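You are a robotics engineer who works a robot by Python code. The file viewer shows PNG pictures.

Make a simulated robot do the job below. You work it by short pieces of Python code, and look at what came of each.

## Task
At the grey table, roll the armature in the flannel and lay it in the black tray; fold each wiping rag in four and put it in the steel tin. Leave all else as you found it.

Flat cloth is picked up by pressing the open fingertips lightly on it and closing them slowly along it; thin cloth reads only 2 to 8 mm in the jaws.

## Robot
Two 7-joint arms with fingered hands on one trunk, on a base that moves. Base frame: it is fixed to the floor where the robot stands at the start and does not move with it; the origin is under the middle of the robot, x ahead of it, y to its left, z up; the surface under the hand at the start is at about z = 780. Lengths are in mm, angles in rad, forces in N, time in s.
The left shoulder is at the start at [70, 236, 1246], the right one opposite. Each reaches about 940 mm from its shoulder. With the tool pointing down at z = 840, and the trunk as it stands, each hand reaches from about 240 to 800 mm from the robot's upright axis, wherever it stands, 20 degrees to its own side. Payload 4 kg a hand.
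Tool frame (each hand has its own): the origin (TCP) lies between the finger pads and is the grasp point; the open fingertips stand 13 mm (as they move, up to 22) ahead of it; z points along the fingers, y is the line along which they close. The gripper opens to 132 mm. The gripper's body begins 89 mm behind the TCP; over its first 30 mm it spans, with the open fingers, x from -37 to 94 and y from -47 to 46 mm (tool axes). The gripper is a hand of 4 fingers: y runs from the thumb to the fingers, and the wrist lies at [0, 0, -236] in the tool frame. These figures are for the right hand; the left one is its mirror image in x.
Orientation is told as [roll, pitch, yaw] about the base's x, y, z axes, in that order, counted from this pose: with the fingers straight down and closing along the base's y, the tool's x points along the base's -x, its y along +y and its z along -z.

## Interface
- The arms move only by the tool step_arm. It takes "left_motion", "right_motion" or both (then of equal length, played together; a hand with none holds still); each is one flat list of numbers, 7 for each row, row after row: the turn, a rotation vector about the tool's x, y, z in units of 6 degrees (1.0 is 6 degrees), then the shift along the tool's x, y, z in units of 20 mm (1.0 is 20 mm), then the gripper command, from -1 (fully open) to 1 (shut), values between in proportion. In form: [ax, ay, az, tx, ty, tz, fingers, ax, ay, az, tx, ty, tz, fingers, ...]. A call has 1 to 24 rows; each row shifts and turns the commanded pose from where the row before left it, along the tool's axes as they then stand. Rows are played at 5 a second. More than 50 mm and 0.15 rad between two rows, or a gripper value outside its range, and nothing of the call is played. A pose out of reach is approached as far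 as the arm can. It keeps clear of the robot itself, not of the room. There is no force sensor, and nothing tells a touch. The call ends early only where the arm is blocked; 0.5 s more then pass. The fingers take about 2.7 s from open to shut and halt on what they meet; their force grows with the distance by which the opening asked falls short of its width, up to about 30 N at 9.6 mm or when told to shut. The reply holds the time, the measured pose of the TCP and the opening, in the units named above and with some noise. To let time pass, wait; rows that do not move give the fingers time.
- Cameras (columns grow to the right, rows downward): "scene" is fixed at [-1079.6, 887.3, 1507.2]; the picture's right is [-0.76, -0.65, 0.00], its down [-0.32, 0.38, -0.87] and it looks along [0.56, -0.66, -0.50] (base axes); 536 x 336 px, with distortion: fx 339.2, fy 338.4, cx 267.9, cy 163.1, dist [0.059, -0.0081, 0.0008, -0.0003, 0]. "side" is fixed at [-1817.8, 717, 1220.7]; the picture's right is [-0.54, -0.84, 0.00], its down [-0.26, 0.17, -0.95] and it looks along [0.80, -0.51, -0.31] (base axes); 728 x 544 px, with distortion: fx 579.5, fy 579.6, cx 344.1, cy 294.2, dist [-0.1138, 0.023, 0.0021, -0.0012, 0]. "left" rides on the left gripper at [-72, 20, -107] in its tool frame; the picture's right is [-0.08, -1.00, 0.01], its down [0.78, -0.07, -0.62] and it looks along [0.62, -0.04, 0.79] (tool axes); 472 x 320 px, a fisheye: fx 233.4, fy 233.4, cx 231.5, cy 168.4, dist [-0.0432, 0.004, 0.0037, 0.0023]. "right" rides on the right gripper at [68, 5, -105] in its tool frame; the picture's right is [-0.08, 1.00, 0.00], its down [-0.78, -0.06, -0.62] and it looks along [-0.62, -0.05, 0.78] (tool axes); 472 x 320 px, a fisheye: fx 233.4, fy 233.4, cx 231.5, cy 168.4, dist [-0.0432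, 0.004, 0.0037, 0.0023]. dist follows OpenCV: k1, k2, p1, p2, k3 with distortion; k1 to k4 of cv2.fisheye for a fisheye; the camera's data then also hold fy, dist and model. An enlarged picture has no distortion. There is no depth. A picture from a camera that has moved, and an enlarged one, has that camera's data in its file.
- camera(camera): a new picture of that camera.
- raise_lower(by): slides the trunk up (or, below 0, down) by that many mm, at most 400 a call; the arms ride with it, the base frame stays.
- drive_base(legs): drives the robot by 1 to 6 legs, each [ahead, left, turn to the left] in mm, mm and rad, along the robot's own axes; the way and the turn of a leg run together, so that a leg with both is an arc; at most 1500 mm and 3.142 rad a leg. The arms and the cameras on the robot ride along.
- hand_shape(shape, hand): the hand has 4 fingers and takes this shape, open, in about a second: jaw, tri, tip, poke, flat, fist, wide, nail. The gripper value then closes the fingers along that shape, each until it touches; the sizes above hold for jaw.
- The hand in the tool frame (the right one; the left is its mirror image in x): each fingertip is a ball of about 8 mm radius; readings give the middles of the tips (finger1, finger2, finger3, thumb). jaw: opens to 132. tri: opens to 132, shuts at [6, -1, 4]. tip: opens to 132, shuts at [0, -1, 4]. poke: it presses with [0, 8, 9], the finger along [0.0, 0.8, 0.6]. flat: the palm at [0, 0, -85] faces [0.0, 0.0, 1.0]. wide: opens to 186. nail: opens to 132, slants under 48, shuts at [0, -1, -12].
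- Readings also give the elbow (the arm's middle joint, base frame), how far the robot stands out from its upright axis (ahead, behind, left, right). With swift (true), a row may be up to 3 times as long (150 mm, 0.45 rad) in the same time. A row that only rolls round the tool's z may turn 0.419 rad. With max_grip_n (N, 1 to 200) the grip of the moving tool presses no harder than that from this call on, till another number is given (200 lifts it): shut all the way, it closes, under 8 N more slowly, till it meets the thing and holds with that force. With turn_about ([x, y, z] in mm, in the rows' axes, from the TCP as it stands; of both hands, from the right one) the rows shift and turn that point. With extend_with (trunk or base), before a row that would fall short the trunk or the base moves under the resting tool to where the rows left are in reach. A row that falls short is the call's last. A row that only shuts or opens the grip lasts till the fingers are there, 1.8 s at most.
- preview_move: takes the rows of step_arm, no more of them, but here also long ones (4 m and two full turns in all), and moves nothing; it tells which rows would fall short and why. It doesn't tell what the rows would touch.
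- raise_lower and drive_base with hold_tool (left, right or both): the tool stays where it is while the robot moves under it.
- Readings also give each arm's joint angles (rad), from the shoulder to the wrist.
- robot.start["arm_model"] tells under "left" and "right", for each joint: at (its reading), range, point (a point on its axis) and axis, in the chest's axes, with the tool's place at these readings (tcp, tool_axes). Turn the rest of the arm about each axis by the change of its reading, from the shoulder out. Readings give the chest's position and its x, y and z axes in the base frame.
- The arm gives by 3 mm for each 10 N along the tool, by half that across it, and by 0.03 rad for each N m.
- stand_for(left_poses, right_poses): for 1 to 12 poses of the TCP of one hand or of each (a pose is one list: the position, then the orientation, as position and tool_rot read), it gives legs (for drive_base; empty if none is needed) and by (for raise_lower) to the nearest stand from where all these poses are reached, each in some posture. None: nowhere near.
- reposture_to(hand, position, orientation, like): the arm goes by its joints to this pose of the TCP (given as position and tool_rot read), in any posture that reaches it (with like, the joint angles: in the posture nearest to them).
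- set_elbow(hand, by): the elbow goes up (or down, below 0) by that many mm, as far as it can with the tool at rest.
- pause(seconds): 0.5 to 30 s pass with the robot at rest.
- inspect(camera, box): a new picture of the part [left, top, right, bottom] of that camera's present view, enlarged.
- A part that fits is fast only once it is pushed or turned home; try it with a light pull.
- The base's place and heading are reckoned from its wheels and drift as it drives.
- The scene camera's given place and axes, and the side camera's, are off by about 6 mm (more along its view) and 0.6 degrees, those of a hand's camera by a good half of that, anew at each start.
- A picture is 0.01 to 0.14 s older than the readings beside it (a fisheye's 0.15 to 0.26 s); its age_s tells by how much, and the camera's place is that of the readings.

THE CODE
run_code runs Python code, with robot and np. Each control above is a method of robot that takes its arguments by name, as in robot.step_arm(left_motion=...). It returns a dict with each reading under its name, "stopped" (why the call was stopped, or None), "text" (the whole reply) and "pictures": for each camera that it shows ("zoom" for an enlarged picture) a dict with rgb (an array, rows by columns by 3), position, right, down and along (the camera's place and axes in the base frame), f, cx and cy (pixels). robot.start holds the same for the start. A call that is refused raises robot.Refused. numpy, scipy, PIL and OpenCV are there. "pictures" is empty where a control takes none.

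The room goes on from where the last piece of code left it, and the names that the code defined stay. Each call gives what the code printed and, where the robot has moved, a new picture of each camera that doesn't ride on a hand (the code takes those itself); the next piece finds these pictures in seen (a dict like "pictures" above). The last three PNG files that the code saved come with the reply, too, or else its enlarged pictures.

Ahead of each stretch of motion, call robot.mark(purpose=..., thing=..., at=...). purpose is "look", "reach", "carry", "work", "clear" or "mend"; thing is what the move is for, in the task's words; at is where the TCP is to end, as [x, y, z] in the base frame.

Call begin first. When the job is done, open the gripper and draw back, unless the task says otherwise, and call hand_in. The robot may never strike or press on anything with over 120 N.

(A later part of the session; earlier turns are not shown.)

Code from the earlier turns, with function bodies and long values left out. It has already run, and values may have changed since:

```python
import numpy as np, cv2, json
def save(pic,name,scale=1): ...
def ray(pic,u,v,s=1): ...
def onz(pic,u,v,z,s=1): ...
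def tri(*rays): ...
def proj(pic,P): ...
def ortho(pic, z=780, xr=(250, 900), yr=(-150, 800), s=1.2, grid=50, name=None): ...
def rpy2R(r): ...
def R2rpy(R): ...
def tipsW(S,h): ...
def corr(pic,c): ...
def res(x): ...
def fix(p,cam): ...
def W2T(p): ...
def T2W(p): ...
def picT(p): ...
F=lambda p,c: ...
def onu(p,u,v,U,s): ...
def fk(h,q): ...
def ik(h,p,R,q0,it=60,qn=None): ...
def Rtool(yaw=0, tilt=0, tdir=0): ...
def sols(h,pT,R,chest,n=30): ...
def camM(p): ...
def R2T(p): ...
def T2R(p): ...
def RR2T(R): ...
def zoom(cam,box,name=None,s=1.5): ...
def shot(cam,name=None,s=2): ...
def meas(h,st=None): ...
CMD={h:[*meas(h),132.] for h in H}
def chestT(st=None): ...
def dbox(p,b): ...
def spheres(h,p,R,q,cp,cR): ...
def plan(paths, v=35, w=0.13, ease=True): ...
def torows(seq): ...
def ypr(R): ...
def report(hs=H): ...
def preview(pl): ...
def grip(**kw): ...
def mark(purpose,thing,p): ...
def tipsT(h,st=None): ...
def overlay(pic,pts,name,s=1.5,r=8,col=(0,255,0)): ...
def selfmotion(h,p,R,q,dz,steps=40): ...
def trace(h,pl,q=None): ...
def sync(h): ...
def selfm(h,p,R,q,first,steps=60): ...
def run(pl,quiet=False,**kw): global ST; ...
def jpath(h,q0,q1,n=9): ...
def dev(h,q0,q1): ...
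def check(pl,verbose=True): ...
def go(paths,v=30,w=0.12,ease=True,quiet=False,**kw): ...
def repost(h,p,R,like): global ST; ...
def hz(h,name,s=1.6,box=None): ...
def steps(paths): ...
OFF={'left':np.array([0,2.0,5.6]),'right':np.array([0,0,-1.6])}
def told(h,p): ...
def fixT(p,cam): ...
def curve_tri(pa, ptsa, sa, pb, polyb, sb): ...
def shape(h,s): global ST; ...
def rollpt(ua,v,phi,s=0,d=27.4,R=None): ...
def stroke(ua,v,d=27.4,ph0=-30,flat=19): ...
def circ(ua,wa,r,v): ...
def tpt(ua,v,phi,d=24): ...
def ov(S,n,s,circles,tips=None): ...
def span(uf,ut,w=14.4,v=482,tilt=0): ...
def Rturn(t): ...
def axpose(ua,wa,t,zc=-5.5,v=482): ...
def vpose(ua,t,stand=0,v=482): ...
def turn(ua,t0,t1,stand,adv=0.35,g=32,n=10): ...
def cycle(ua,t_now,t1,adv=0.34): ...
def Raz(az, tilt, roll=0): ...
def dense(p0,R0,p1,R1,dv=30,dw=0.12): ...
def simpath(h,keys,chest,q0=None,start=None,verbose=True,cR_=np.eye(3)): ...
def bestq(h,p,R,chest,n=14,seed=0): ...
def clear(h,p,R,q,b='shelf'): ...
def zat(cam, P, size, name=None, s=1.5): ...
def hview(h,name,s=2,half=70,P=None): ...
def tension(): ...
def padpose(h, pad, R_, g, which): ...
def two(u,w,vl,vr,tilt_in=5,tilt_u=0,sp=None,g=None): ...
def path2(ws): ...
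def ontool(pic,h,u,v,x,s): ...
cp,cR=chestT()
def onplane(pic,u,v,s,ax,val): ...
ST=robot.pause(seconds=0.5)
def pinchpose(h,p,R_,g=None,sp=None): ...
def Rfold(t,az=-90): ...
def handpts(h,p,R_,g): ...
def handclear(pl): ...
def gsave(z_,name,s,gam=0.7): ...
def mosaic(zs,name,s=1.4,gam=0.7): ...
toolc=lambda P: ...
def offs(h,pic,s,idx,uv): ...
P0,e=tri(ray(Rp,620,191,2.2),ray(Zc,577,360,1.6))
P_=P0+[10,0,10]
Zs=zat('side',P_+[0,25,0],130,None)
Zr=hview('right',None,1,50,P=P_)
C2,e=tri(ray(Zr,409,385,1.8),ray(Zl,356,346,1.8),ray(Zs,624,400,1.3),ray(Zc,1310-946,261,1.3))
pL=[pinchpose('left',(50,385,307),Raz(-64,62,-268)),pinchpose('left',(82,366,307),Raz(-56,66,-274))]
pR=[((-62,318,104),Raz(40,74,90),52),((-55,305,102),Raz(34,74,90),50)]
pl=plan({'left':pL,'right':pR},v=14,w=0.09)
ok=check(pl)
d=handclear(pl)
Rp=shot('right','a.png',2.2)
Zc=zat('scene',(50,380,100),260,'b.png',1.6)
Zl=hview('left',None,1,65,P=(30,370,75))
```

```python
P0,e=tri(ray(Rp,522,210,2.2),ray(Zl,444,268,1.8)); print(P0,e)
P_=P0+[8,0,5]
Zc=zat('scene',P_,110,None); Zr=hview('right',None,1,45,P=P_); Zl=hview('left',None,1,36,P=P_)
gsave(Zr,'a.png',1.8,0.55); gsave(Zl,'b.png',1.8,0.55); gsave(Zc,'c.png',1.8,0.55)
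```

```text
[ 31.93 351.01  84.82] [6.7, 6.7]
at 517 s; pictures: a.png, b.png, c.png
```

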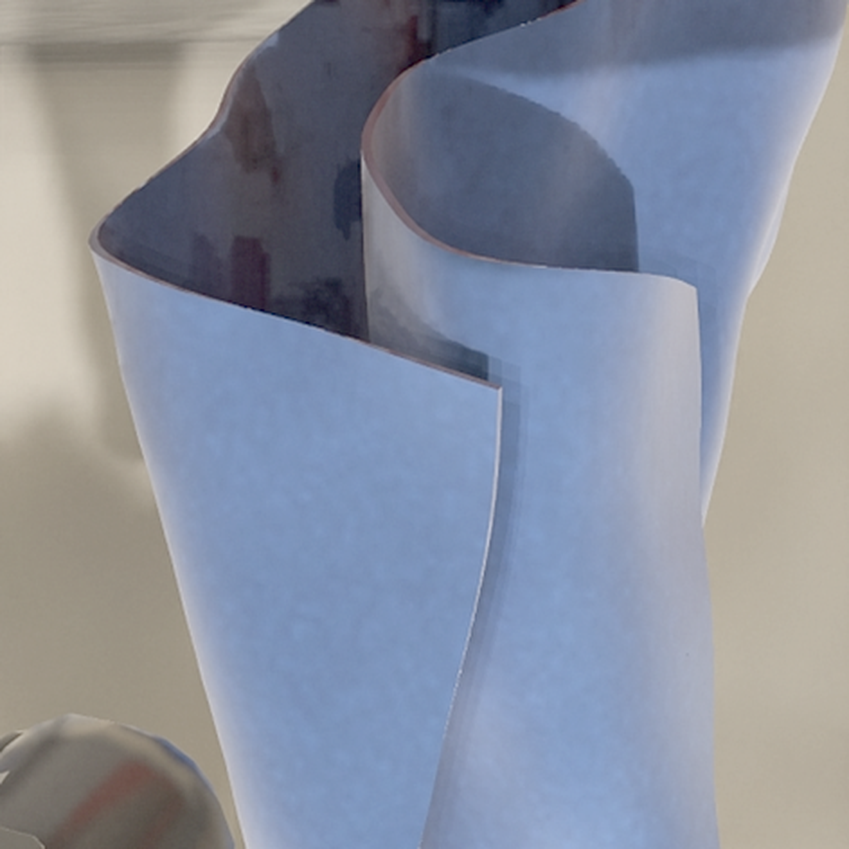

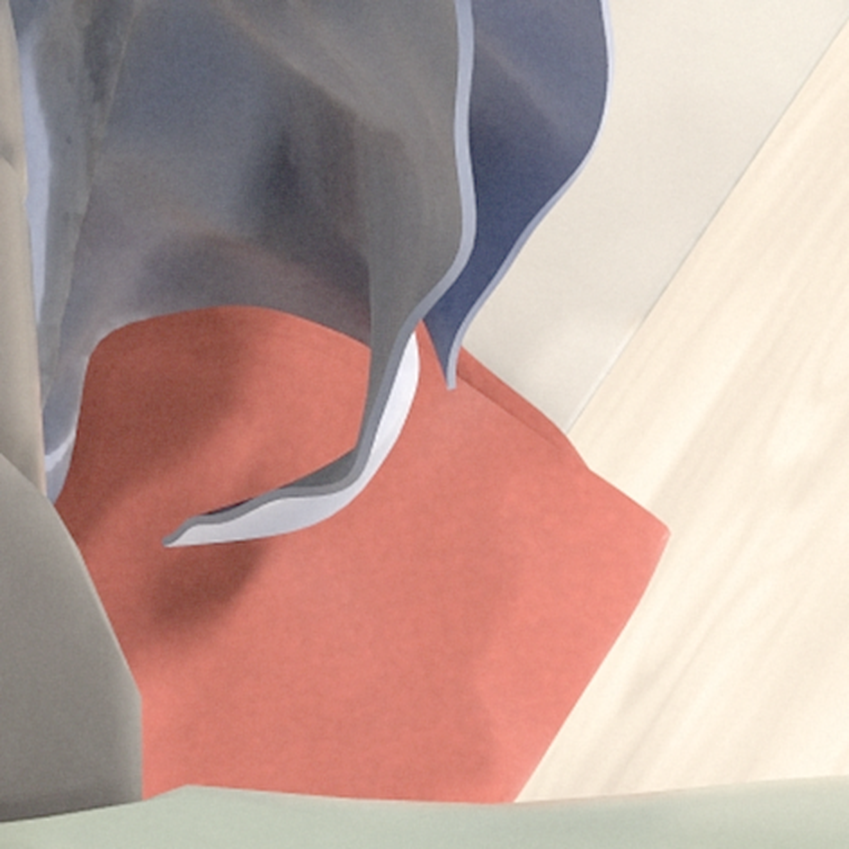

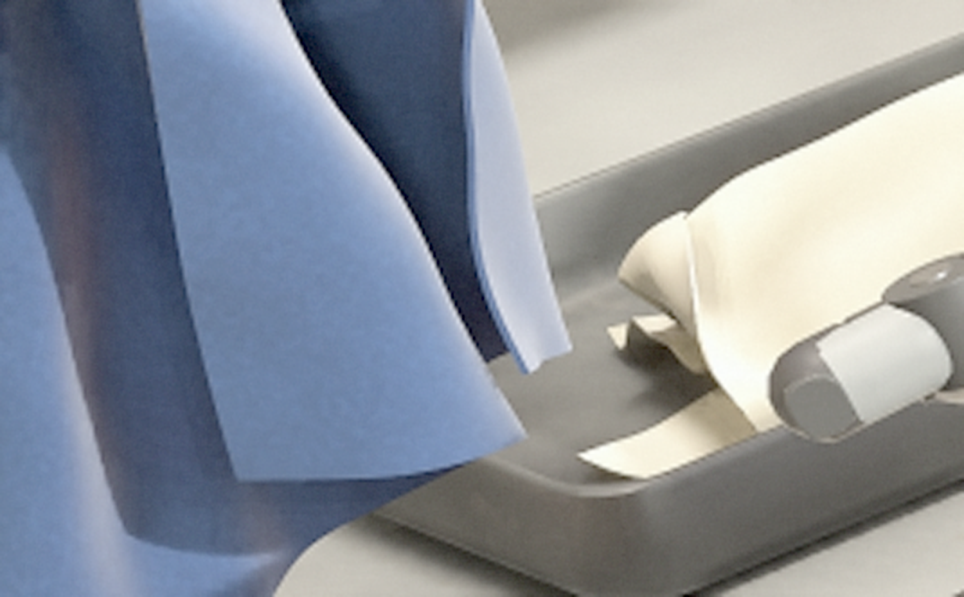

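```python
C2,e=tri(ray(Zr,501,387,1.8),ray(Zc,528,373,1.8)); print('corner r+scene',C2.round(1),e)
C2b,e=tri(ray(Zr,501,387,1.8),ray(Zl,451,389,1.8)); print('corner r+left',C2b.round(1),e)
# shift the left camera so that it agrees at the corner
o,d=ray(Zl,451,389,1.8); Zl2=dict(Zl); Zl2['position']=Zl['position']+(C2-(o+d*((C2-o)@d)))
print('B lower hem'); curve_tri(Zr,[(420,360),(330,332),(200,295),(95,248)],1.8,Zc,[(528,373),(545,360),(570,349)],1.8)
print('B lower hem left'); curve_tri(Zr,[(460,374),(420,360),(330,332)],1.8,Zl2,[(451,389),(425,322),(400,260)],1.8)
print('B upper hem'); curve_tri(Zr,[(497,480),(480,590),(455,710),(425,840)],1.8,Zl2,[(451,389),(457,345),(490,290),(540,220),(595,150),(610,70)],1.8)
print('A hem'); curve_tri(Zr,[(696,288),(640,274),(520,265),(440,243),(385,195),(365,150),(420,65)],1.8,Zl2,[(300,530),(345,505),(385,465),(412,410),(420,360),(400,345),(365,340),(300,315),(230,306),(150,317)],1.8)
print('A fold',tri(ray(Zr,660,276,1.8),ray(Zc,526,436,1.8)))
print(tipsT('right')-OFF['right'], offs('right',Zc,1.8,2,(812,390)),offs('right',Zc,1.8,1,(812,390)))
```

```text
corner r+scene [ 27.5 353.5  81.3] [0.5, 0.5]
corner r+left [ 32.2 349.9  82.9] [5.4, 5.4]
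B lower hem
(420, 360) [ 34.2 347.3  78.4] [0.0, 0.0]
(330, 332) [ 42.1 340.9  75. ] [0.0, 0.0]
(200, 295) [ 53.5 331.3  69.9] [0.3, 0.3]
(95, 248) [ 65.6 324.7  64.2] [0.3, 0.3]
B lower hem left
(460, 374) [ 31.5 350.6  80.2] [0.0, 0.0]
(420, 360) [ 34.9 347.9  78.5] [0.1, 0.1]
(330, 332) [ 43.3 341.6  75. ] [0.1, 0.1]
B upper hem
(497, 480) [ 30.  353.4  91.7] [0.0, 0.0]
(480, 590) [ 32.3 351.6 103.7] [0.0, 0.0]
(455, 710) [ 33.8 348.  117.1] [0.1, 0.1]
(425, 840) [ 34.9 343.1 132. ] [0.1, 0.1]
A hem
(696, 288) [ 31.8 381.7  74.1] [1.5, 1.5]
(640, 274) [ 30.1 374.5  71.8] [0.0, 0.0]
(520, 265) [ 29.1 357.7  69.7] [0.0, 0.0]
(440, 243) [ 31.9 349.6  66.9] [0.0, 0.0]
(385, 195) [ 49.4 353.6  61.5] [0.0, 0.0]
(365, 150) [ 49.5 352.   56.6] [0.4, 0.4]
(420, 65) [ 29.4 347.4  50.1] [0.0, 0.0]
A fold (array([ 14.97, 364.31,  73.99]), [2.5, 2.5])
[[-128.44  378.5    85.38]
 [ -71.59  334.21  103.3 ]
 [-118.69  384.78  129.69]
 [ -34.26  276.17  102.45]] [ 2.2  4.5 -0.7] [11.8 22.2 -2.1]
at 517 s; pictures: none, as the robot has not moved
```

```python
for ti in (72,58):
    print(ti)
    simpath('right',[('az%d'%az,np.array((32,352,95))-Raz(az,ti,90)[:,2]*25,Raz(az,ti,90)) for az in (20,10,0,-10,-20,-30,-40)],cp)
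```

```text
72
az20     e0.000 mg 0.58 J5  [ 0.11  0.79 -1.39  1.88  0.88 -0.26 -1.04] elbow [-337.   -1.  329.]
az10     e0.000 mg 0.40 J5  [ 0.05  0.65 -1.37  1.85  1.07 -0.33 -1.16] elbow [-351.   39.  298.]
az0      e0.000 mg 0.22 J5  [ 0.01  0.49 -1.33  1.79  1.24 -0.37 -1.28] elbow [-363.   89.  272.]
az-10    e0.000 mg 0.07 J5  [-0.02  0.32 -1.28  1.69  1.4  -0.36 -1.37] elbow [-370.  145.  254.]
az-20    e0.000 mg 0.07 J5  [-0.13  0.09 -1.07  1.6   1.39 -0.23 -1.47] elbow [-404.  219.  246.]
az-30    e0.000 mg 0.08 J5  [-0.19 -0.14 -0.88  1.48  1.39 -0.07 -1.5 ] elbow [-417.  295.  255.]
az-40    e0.000 mg 0.02 J5  [-0.15 -0.33 -0.74  1.3   1.44  0.05 -1.47] elbow [-400.  358.  273.]
58
az20     e0.000 mg 0.46 J4  [ 0.21  0.86 -1.37  2.05  0.68 -0.62 -0.98] elbow [-316.  -18.  349.]
az10     e0.000 mg 0.49 J4  [ 0.15  0.71 -1.36  2.02  0.96 -0.71 -1.17] elbow [-326.   22.  313.]
az0      e0.000 mg 0.23 J5  [ 0.1   0.53 -1.34  1.96  1.23 -0.74 -1.37] elbow [-334.   74.  281.]
az-10    e0.001 mg 0.12 J5  [-0.04  0.31 -1.15  1.88  1.34 -0.65 -1.57] elbow [-375.  146.  253.]
az-20    e0.000 mg 0.04 J5  [-0.11  0.1  -1.02  1.78  1.43 -0.53 -1.67] elbow [-394.  217.  245.]
az-30    e0.000 mg 0.05 J5  [-0.17 -0.13 -0.85  1.68  1.42 -0.36 -1.72] elbow [-412.  294.  254.]
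az-40    e0.000 mg 0.05 J5  [-0.19 -0.35 -0.69  1.55  1.42 -0.19 -1.71] elbow [-408.  362.  275.]
at 517 s; pictures: none, as the robot has not moved
```

```python
Zr_prev=Zr
RgR=Raz(-4,72,90)
pl=plan({'right':[(padpose('right',(-35,358,98),Raz(16,73,90),46,1),Raz(16,73,90),46),(padpose('right',(2,367,96),RgR,42,1),RgR,42)]},v=18,w=0.1); ok=check(pl); d=handclear(pl); assert ok
run(pl)
P_=(32,352,90)
Zc=zat('scene',P_,130,None); Zr=hview('right',None,1,70,P=P_); Zl=hview('left',None,1,40,P=P_)
gsave(Zr,'a.png',1.8,0.55); gsave(Zl,'b.png',1.8,0.55); gsave(Zc,'c.png',1.8,0.55); print(tipsT('right')-OFF['right'])
```

```text
right rows 8 ikerr 0.000 {} q [-0.03  0.45 -1.31  1.75  1.3  -0.35 -1.29] min margin 0.17 (J5)
hand-hand (175, 8, (19, 6)) {}
right at [ -4.1 336.4  95. ] err [-1.  -1.5  0.1] rot err 0.003 grip 43.2 q [-0.075, 0.45, -1.25, 1.772, 1.258, -0.307, -1.297]
t 520.0
[[-15.32 439.9   78.22]
 [  3.19 366.07  95.54]
 [ -2.22 438.91 122.11]
 [ -2.45 304.31  95.27]]
at 520 s; pictures: scene, side, a.png, b.png, c.png
```

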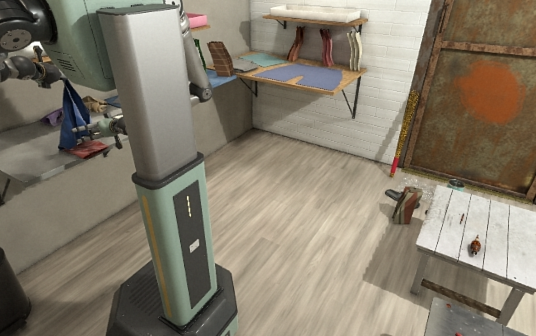

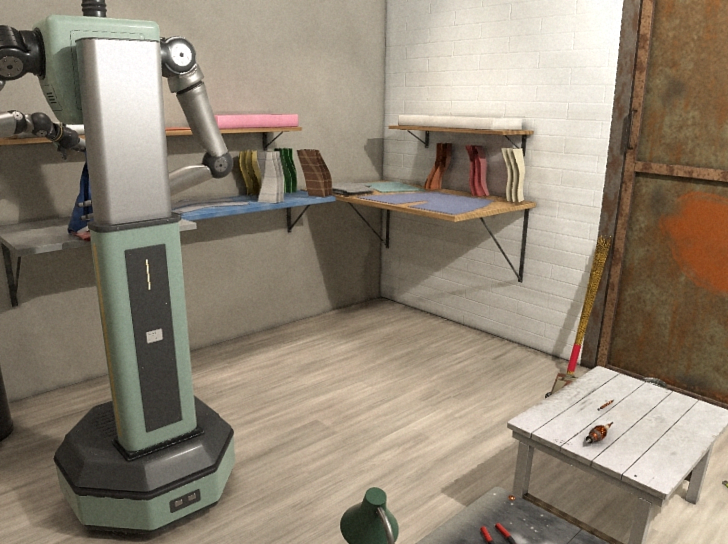

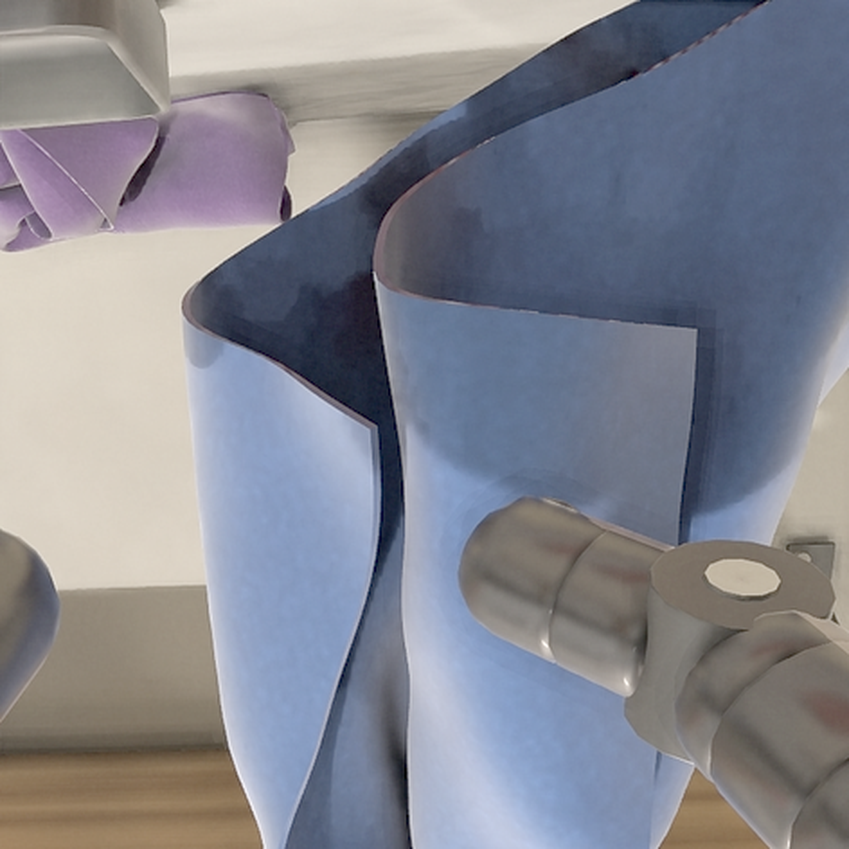

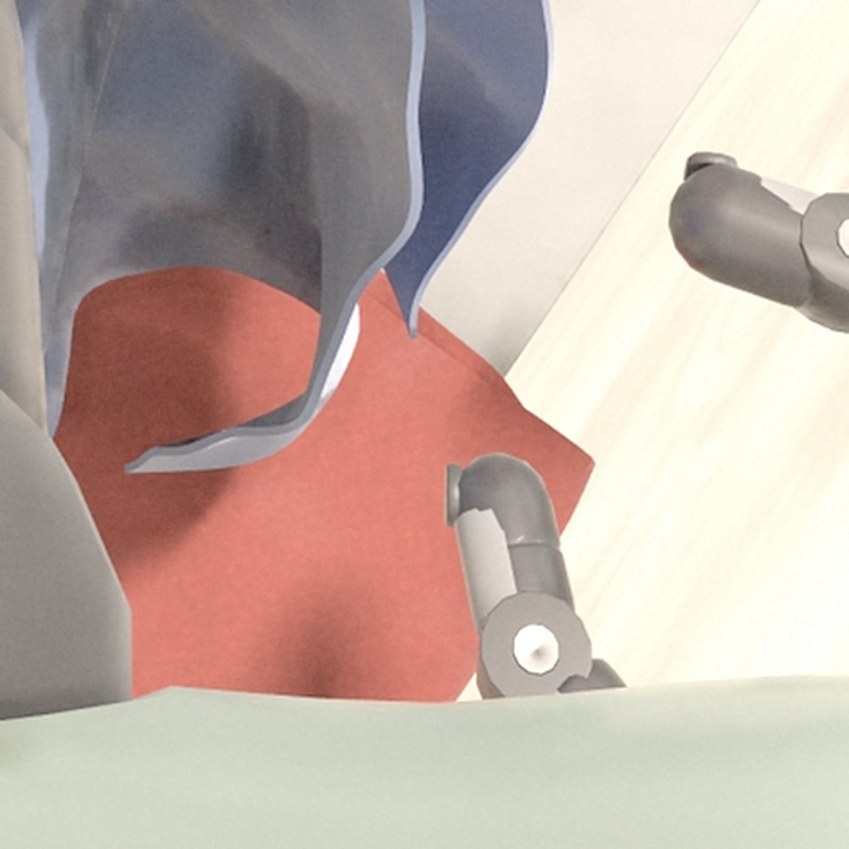

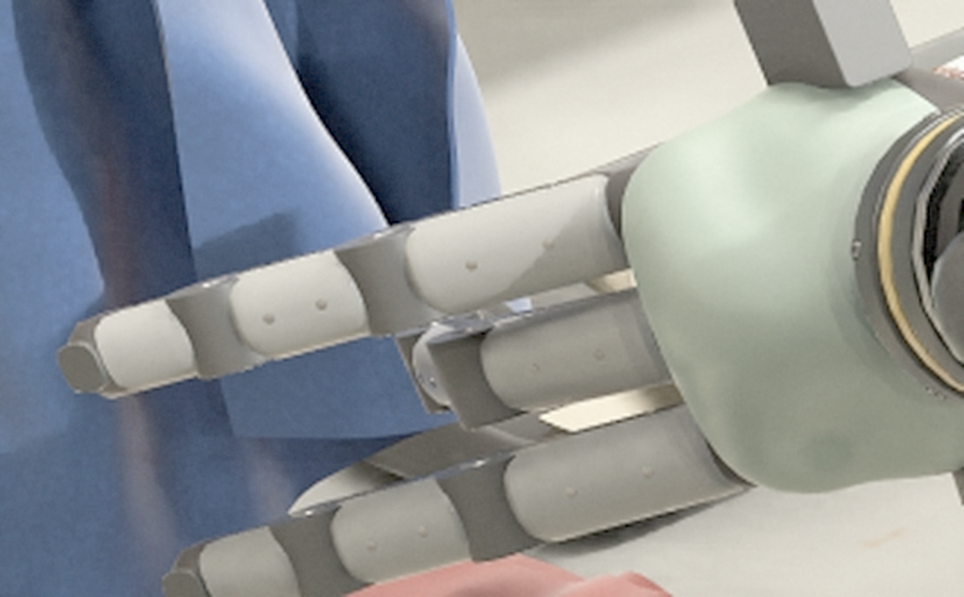

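```python
def calib(pic,h,s,obs):
    os_=np.array([offs(h,pic,s,i,uv) for i,uv in obs]); print('offsets',os_.tolist()); q=dict(pic); q['position']=pic['position']-os_.mean(0); return q
Zl2=calib(Zl,'right',1.8,[(1,(502,495)),(3,(722,215))])
print('own',offs('right',Zr,1.8,1,(528,568)))
C2,e=tri(ray(Zr,374,428,1.8),ray(Zl2,413,336,1.8)); print('corner',C2.round(1),e, 'by parallax',tri(ray(Zr,374,428,1.8),ray(Zr_prev,501,387,1.8)))
print('B lower'); curve_tri(Zr,[(330,400),(280,367),(220,338),(186,312)],1.8,Zl2,[(413,336),(387,272),(340,170),(300,100)],1.8)
print('B upper'); curve_tri(Zr,[(376,500),(368,600),(335,710)],1.8,Zl2,[(413,336),(418,300),(450,250),(490,195),(535,140),(550,80)],1.8)
print('A hem'); curve_tri(Zr,[(696,329),(600,317),(500,307),(420,297),(380,278)],1.8,Zl2,[(127,470),(200,470),(270,455),(320,410),(350,360),(360,320),(350,300)],1.8);
```

```text
offsets [[8.1, -8.0, 0.7], [8.3, -4.9, 0.6]]
own [ 0.   0.1 -0.2]
corner [ 25.7 351.   82.7] [0.4, 0.4] by parallax (array([ 24.45, 351.31,  81.96]), [0.5, 0.5])
B lower
(330, 400) [ 31.1 346.3  79.5] [0.0, 0.0]
(280, 367) [ 39.6 340.1  75.7] [0.0, 0.0]
(220, 338) [ 54.5 331.4  72.3] [0.0, 0.0]
(186, 312) [ 63.  326.2  68.6] [0.3, 0.3]
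B upper
(376, 500) [ 27.4 351.6  91.8] [0.0, 0.0]
(368, 600) [ 30.3 350.6 105.6] [0.0, 0.0]
(335, 710) [ 31.9 345.9 121.6] [0.0, 0.0]
A hem
(696, 329) [ 48.9 395.   75.2] [0.7, 0.7]
(600, 317) [ 34.3 379.7  71.9] [0.1, 0.1]
(500, 307) [ 30.  366.8  69.8] [0.0, 0.0]
(420, 297) [ 30.4 357.5  67.9] [0.1, 0.1]
(380, 278) [ 31.4 352.7  65.5] [0.0, 0.0]
at 520 s; pictures: none, as the robot has not moved
```

```python
W_=[((28,365,95),40),((43,363,94),36),((44,354,93),32)]
pl=plan({'right':[(padpose('right',p,RgR,g,1),RgR,g) for p,g in W_]},v=10,w=0.1); assert check(pl)
run(pl)
P_=(38,348,90)
Zr=hview('right',None,1,70,P=P_); Zl=hview('left',None,1,40,P=P_)
gsave(Zr,'a.png',1.8,0.55); gsave(Zl,'b.png',1.8,0.55); print(tipsT('right')-OFF['right'])
```

```text
right rows 7 ikerr 0.000 {} q [ 0.    0.44 -1.2   1.7   1.17 -0.37 -1.24] min margin 0.21 (J5)
right at [ 38.9 328.8  92.5] err [-0.4 -1.1  0.6] rot err 0.003 grip 30.0 q [-0.031, 0.442, -1.168, 1.723, 1.15, -0.346, -1.253]
t 521.9
[[ 28.82 430.85  74.85]
 [ 45.82 351.61  92.49]
 [ 42.81 429.88 119.5 ]
 [ 41.14 303.22  92.7 ]]
at 522 s; pictures: scene, side, a.png, b.png
```

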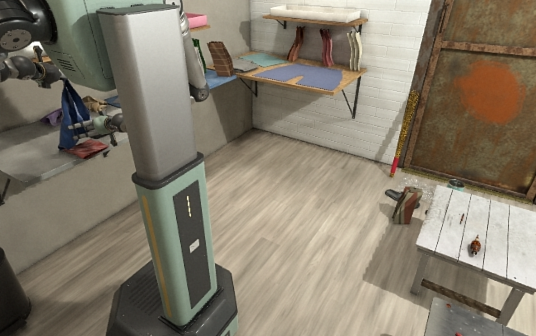

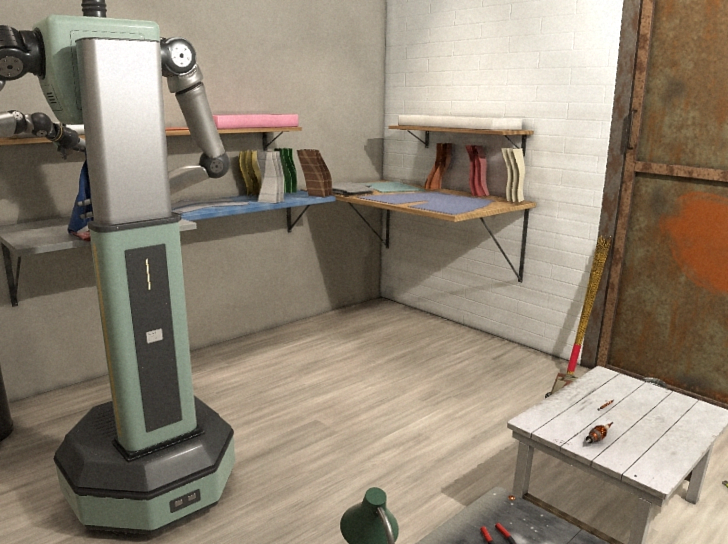

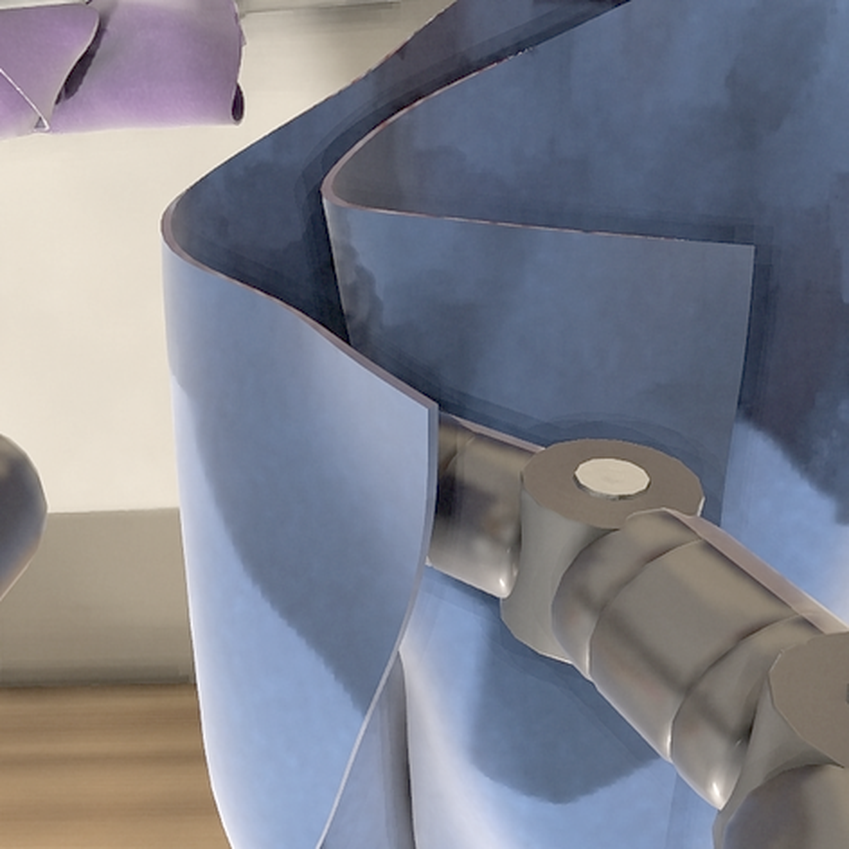

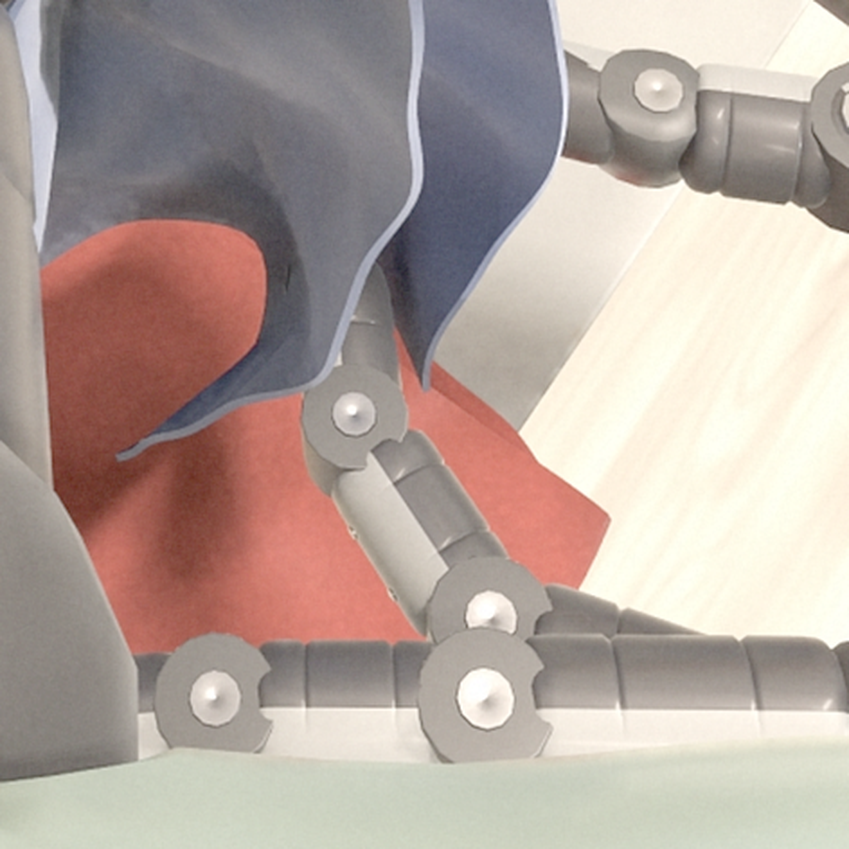

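```python
f_=(42.5,353,93)
pl=steps({'right':[(padpose('right',(43,353.5,93),RgR,20,1),RgR,20),(padpose('right',f_,RgR,9,1),RgR,8),(padpose('right',f_,RgR,2,1),RgR,0),(None,None,-18),(None,None,-18)]})
run(pl,max_grip_n=14); print(ST['right_fingertips'])
Zr=hview('right',None,1,70); Zl=hview('left',None,1,40,P=P_)
gsave(Zr,'a.png',1.8,0.55); gsave(Zl,'b.png',1.8,0.55); Zt=hview('left',None,1,60); gsave(Zt,'c.png',1.6,0.55)
```

```text
right at [ 37.5 342.2  92.7] err [-1.3 -1.7  0.8] rot err 0.003 grip 0.0 q [-0.03, 0.407, -1.173, 1.709, 1.161, -0.34, -1.276]
t 523.9
[[23.6, 101.1, -10.2], [0.6, 7.1, 6.6], [-22.7, 99.8, -8.8], [0.0, -10.4, 3.7]]
at 524 s; pictures: scene, side, a.png, b.png, c.png
```

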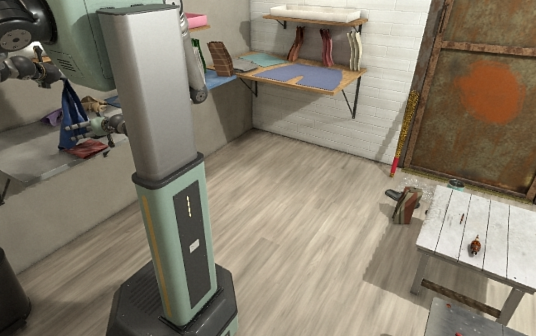

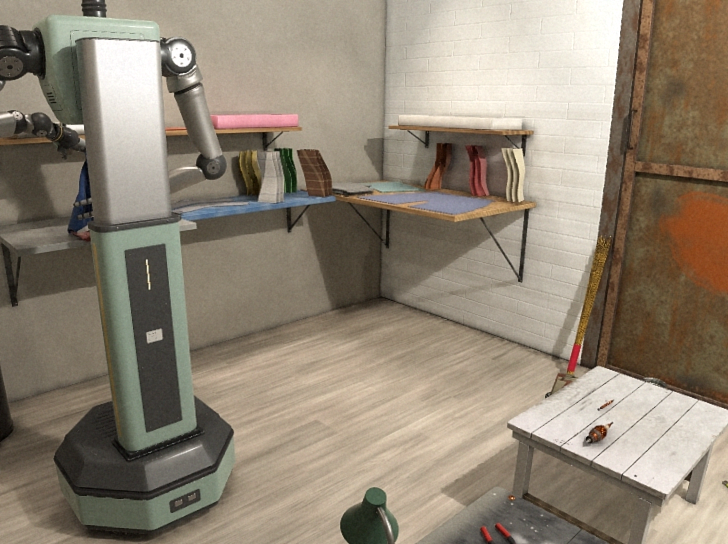

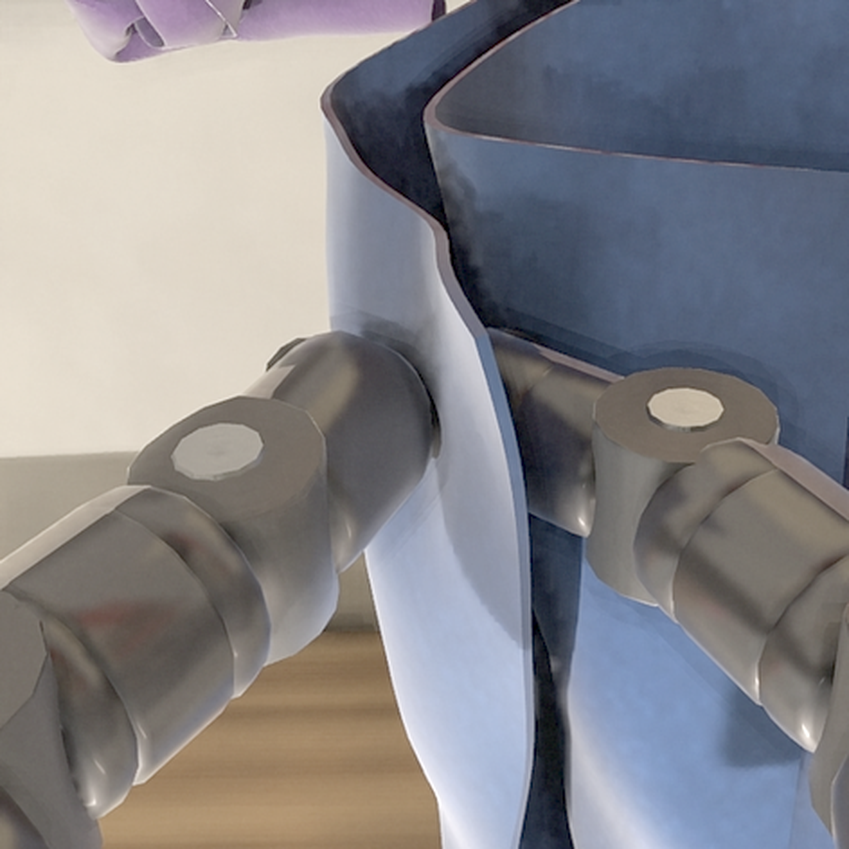

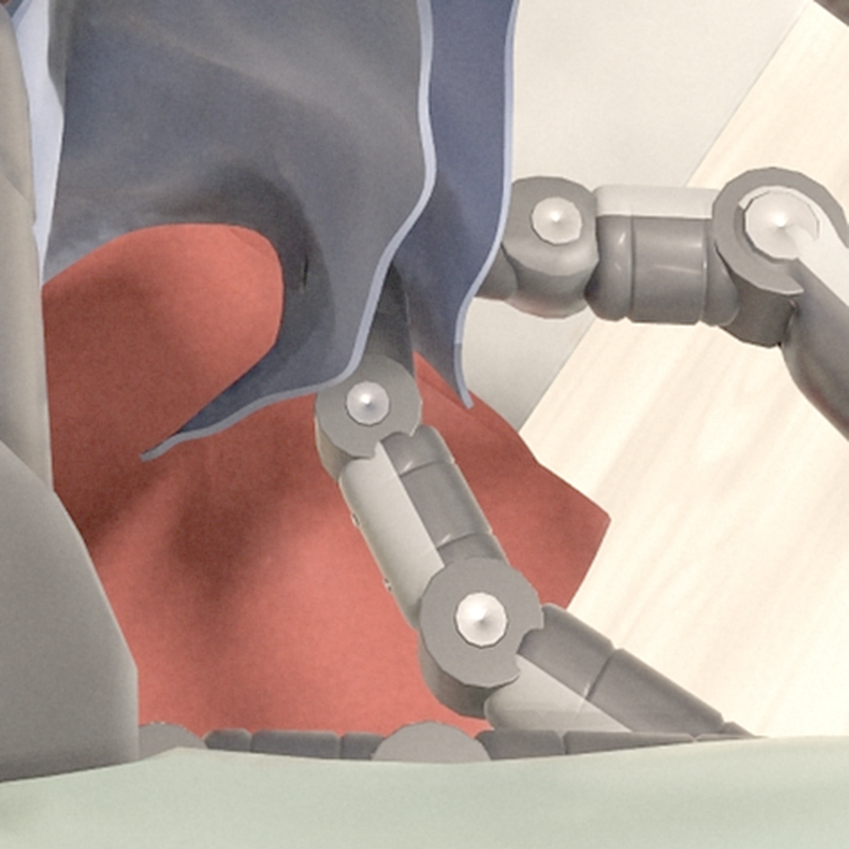

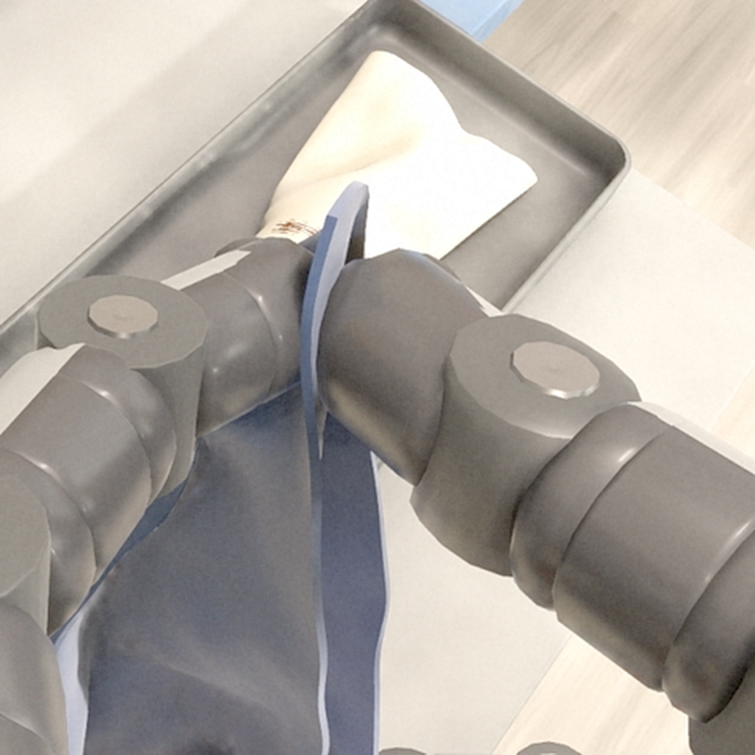

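```python
LINK=np.array([97,457,14.])
run(steps({'right':[(None,None,-18)]}),quiet=True)
KL=[((84,430,307),Raz(-64,65,-273)),((90,520,297),Raz(-74,63,-272)),((98,610,272),Raz(-82,61,-271)),((104,690,234),Raz(-88,60,-270))]
KR=[((36,338,118),Raz(14,68,90)),((45,362,165),Raz(42,54,90)),((70,412,205),Raz(68,34,90)),((102,474,232),Raz(88,12,90))]
pl=plan({'left':[pinchpose('left',*k) for k in KL],'right':[pinchpose('right',*k) for k in KR]},v=28,w=0.12); ok=check(pl); d=handclear(pl)
def padof(h,wp): return wp[0]-OFF[h]-(np.array([2,1,-0.9]) if h=='left' else np.array([0.8,0.6,-0.7]))+wp[1][:,2]*4
def dists(pl): return [(round(np.linalg.norm(padof('left',a)-padof('right',b))),round(np.linalg.norm(padof('left',a)-LINK)),round(np.linalg.norm(padof('right',b)-LINK))) for a,b in zip(pl['left'],pl['right'])]
print(dists(pl)); assert ok and d>8 and max(x[0] for x in dists(pl))<224
mark('work','blue wiping rag',(102,474,232)); run(pl)
Zc=zat('scene',(100,560,120),400,'b.png',1.6); Zs=zat('side',(100,570,130),360,'c.png',1.3); Rp=shot('right','a.png',2.2)
```

```text
left rows 18 ikerr 0.000 {} q [ 1.07  1.02 -1.32  1.34 -0.97  0.79  1.98] min margin 0.25 (J7)
right rows 18 ikerr 0.000 {} q [ 1.38  0.26 -1.44  1.4  -1.43 -0.11 -0.43] min margin 0.04 (J5)
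hand-hand (144, 7, (15, 5)) {}
[(219, 307, 149), (217, 304, 153), (215, 299, 161), (215, 295, 168), (216, 293, 173), (215, 292, 177), (213, 290, 180), (211, 290, 183), (211, 290, 186), (211, 291, 188), (211, 293, 191), (211, 294, 193), (210, 297, 195), (211, 300, 198), (212, 304, 202), (213, 308, 206), (214, 313, 210), (215, 318, 216), (216, 321, 219)]
left at [103.  695.7 240.6] err [-2.9 -0.7 -0.1] rot err 0.006 grip 0.0 q [1.044, 1.049, -1.29, 1.391, -0.958, 0.766, 1.998]
right at [102.2 473.3 234.2] err [-0.6 -0.5  0.6] rot err 0.003 grip 0.0 q [1.419, 0.281, -1.503, 1.461, -1.382, -0.073, -0.386]
t 529.9
at 531 s; pictures: scene, side, b.png, c.png, a.png
```

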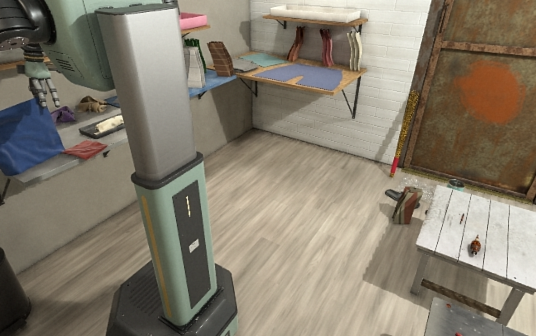

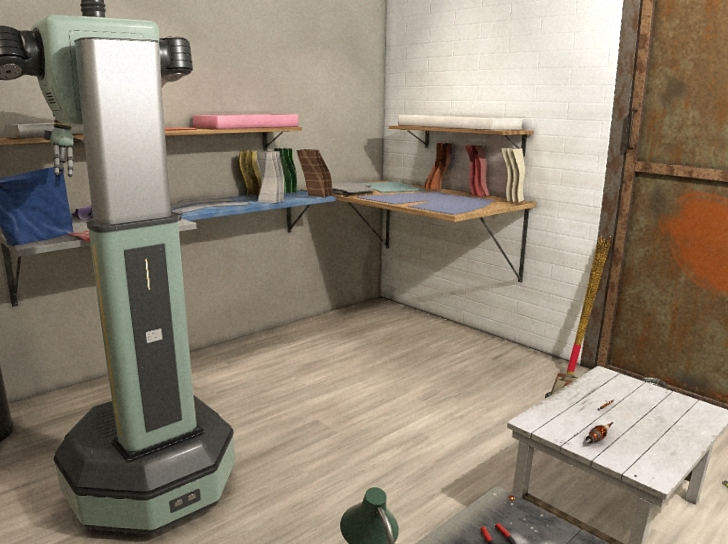

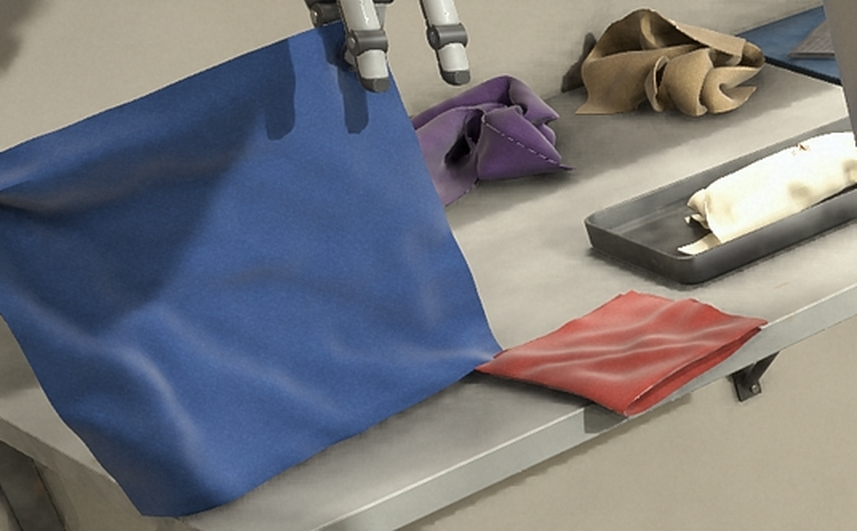

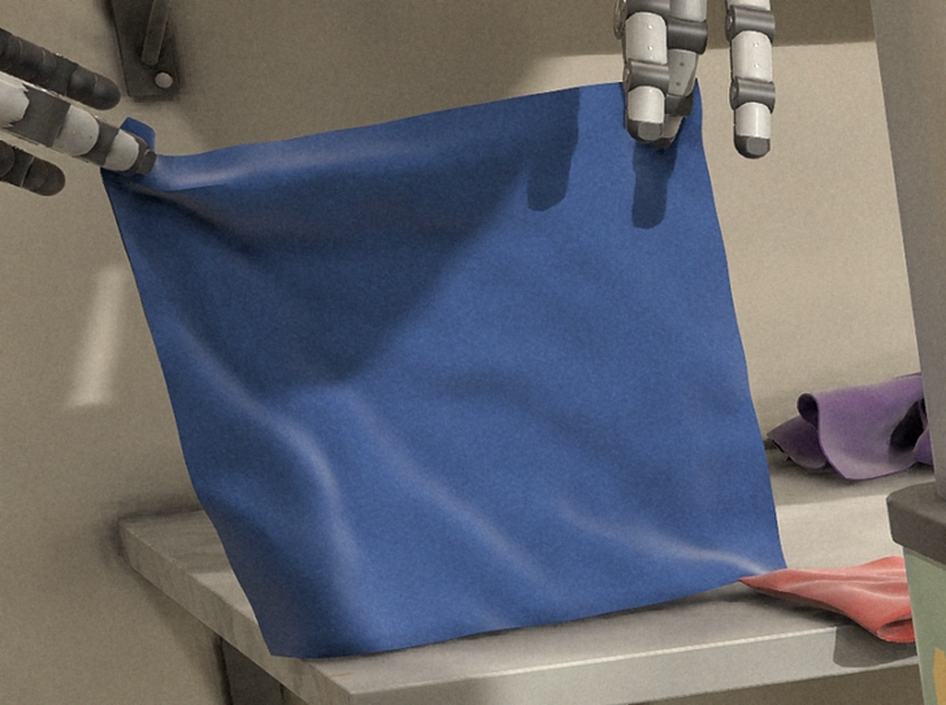

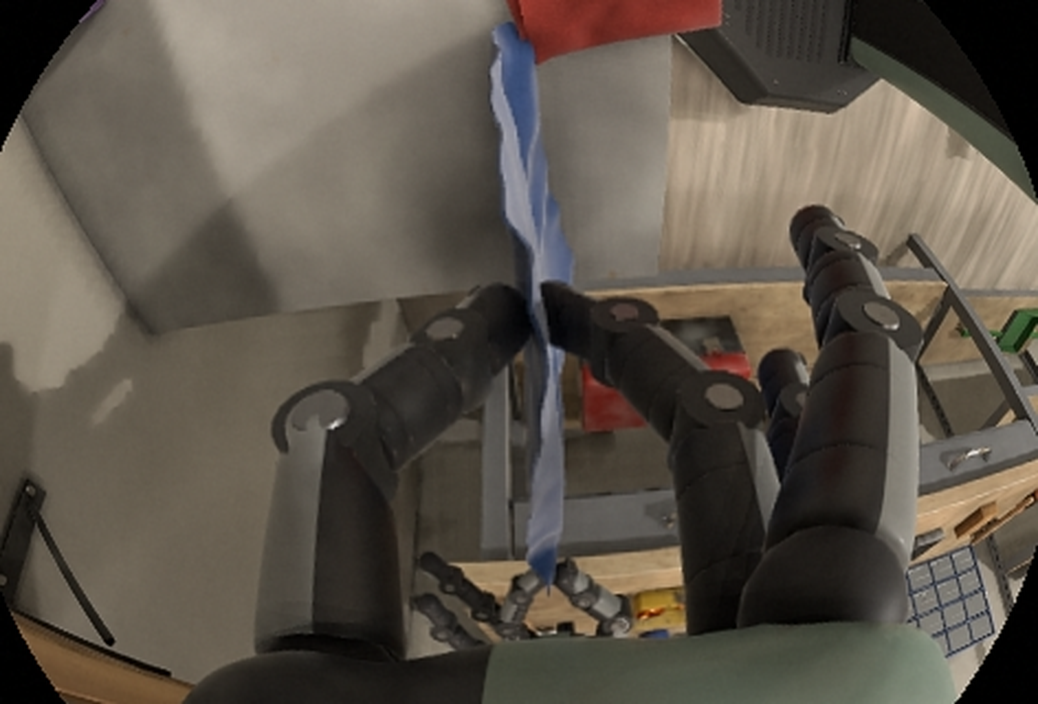

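```python
print('C4',tri(ray(Zs,272,655,1.3),ray(Zc,143,516,1.6)))
print('C1 region',tri(ray(Zs,785,568,1.3),ray(Zc,503,350,1.6)))
print('red tip',tri(ray(Zs,741,579,1.3),ray(Zc,476,371,1.6)))
print('top right',[onplane(Zs,u,v,1.3,0,103) for u,v in [(697,78),(400,118),(130,118),(101,170),(785,568),(560,625)]])
print('bottom hem on w=2',[onz(Zc,u,v,3,1.6).round().tolist() for u,v in [(470,374),(400,412),(300,463),(200,510)]])
print(padof('left',CMD['left']),padof('right',CMD['right']))
Zr=hview('right',None,1,40,P=(105,455,10)); gsave(Zr,'a.png',1.8,0.6); Zc2=zat('scene',(100,455,15),110,None); gsave(Zc2,'b.png',1.8,0.6); Lp=shot('left','c.png',2.2)
```

```text
C4 (array([ 97.47, 677.3 ,   1.86]), [0.6, 0.6])
C1 region (array([ 92.05, 450.48,  13.24]), [0.5, 0.5])
red tip (array([ 82.38, 474.77,  12.06]), [1.4, 1.4])
top right [array([103. , 453.9, 251.9]), array([103. , 584.1, 241.4]), array([103. , 691.3, 248.3]), array([103. , 706.3, 226.5]), array([103. , 447.1,  11.3]), array([103. , 552.7,  -2.5])]
bottom hem on w=2 [[99.0, 473.0, 3.0], [88.0, 527.0, 3.0], [78.0, 595.0, 3.0], [73.0, 657.0, 3.0]]
[104. 690. 234.] [102. 474. 232.]
at 531 s; pictures: a.png, b.png, c.png
```

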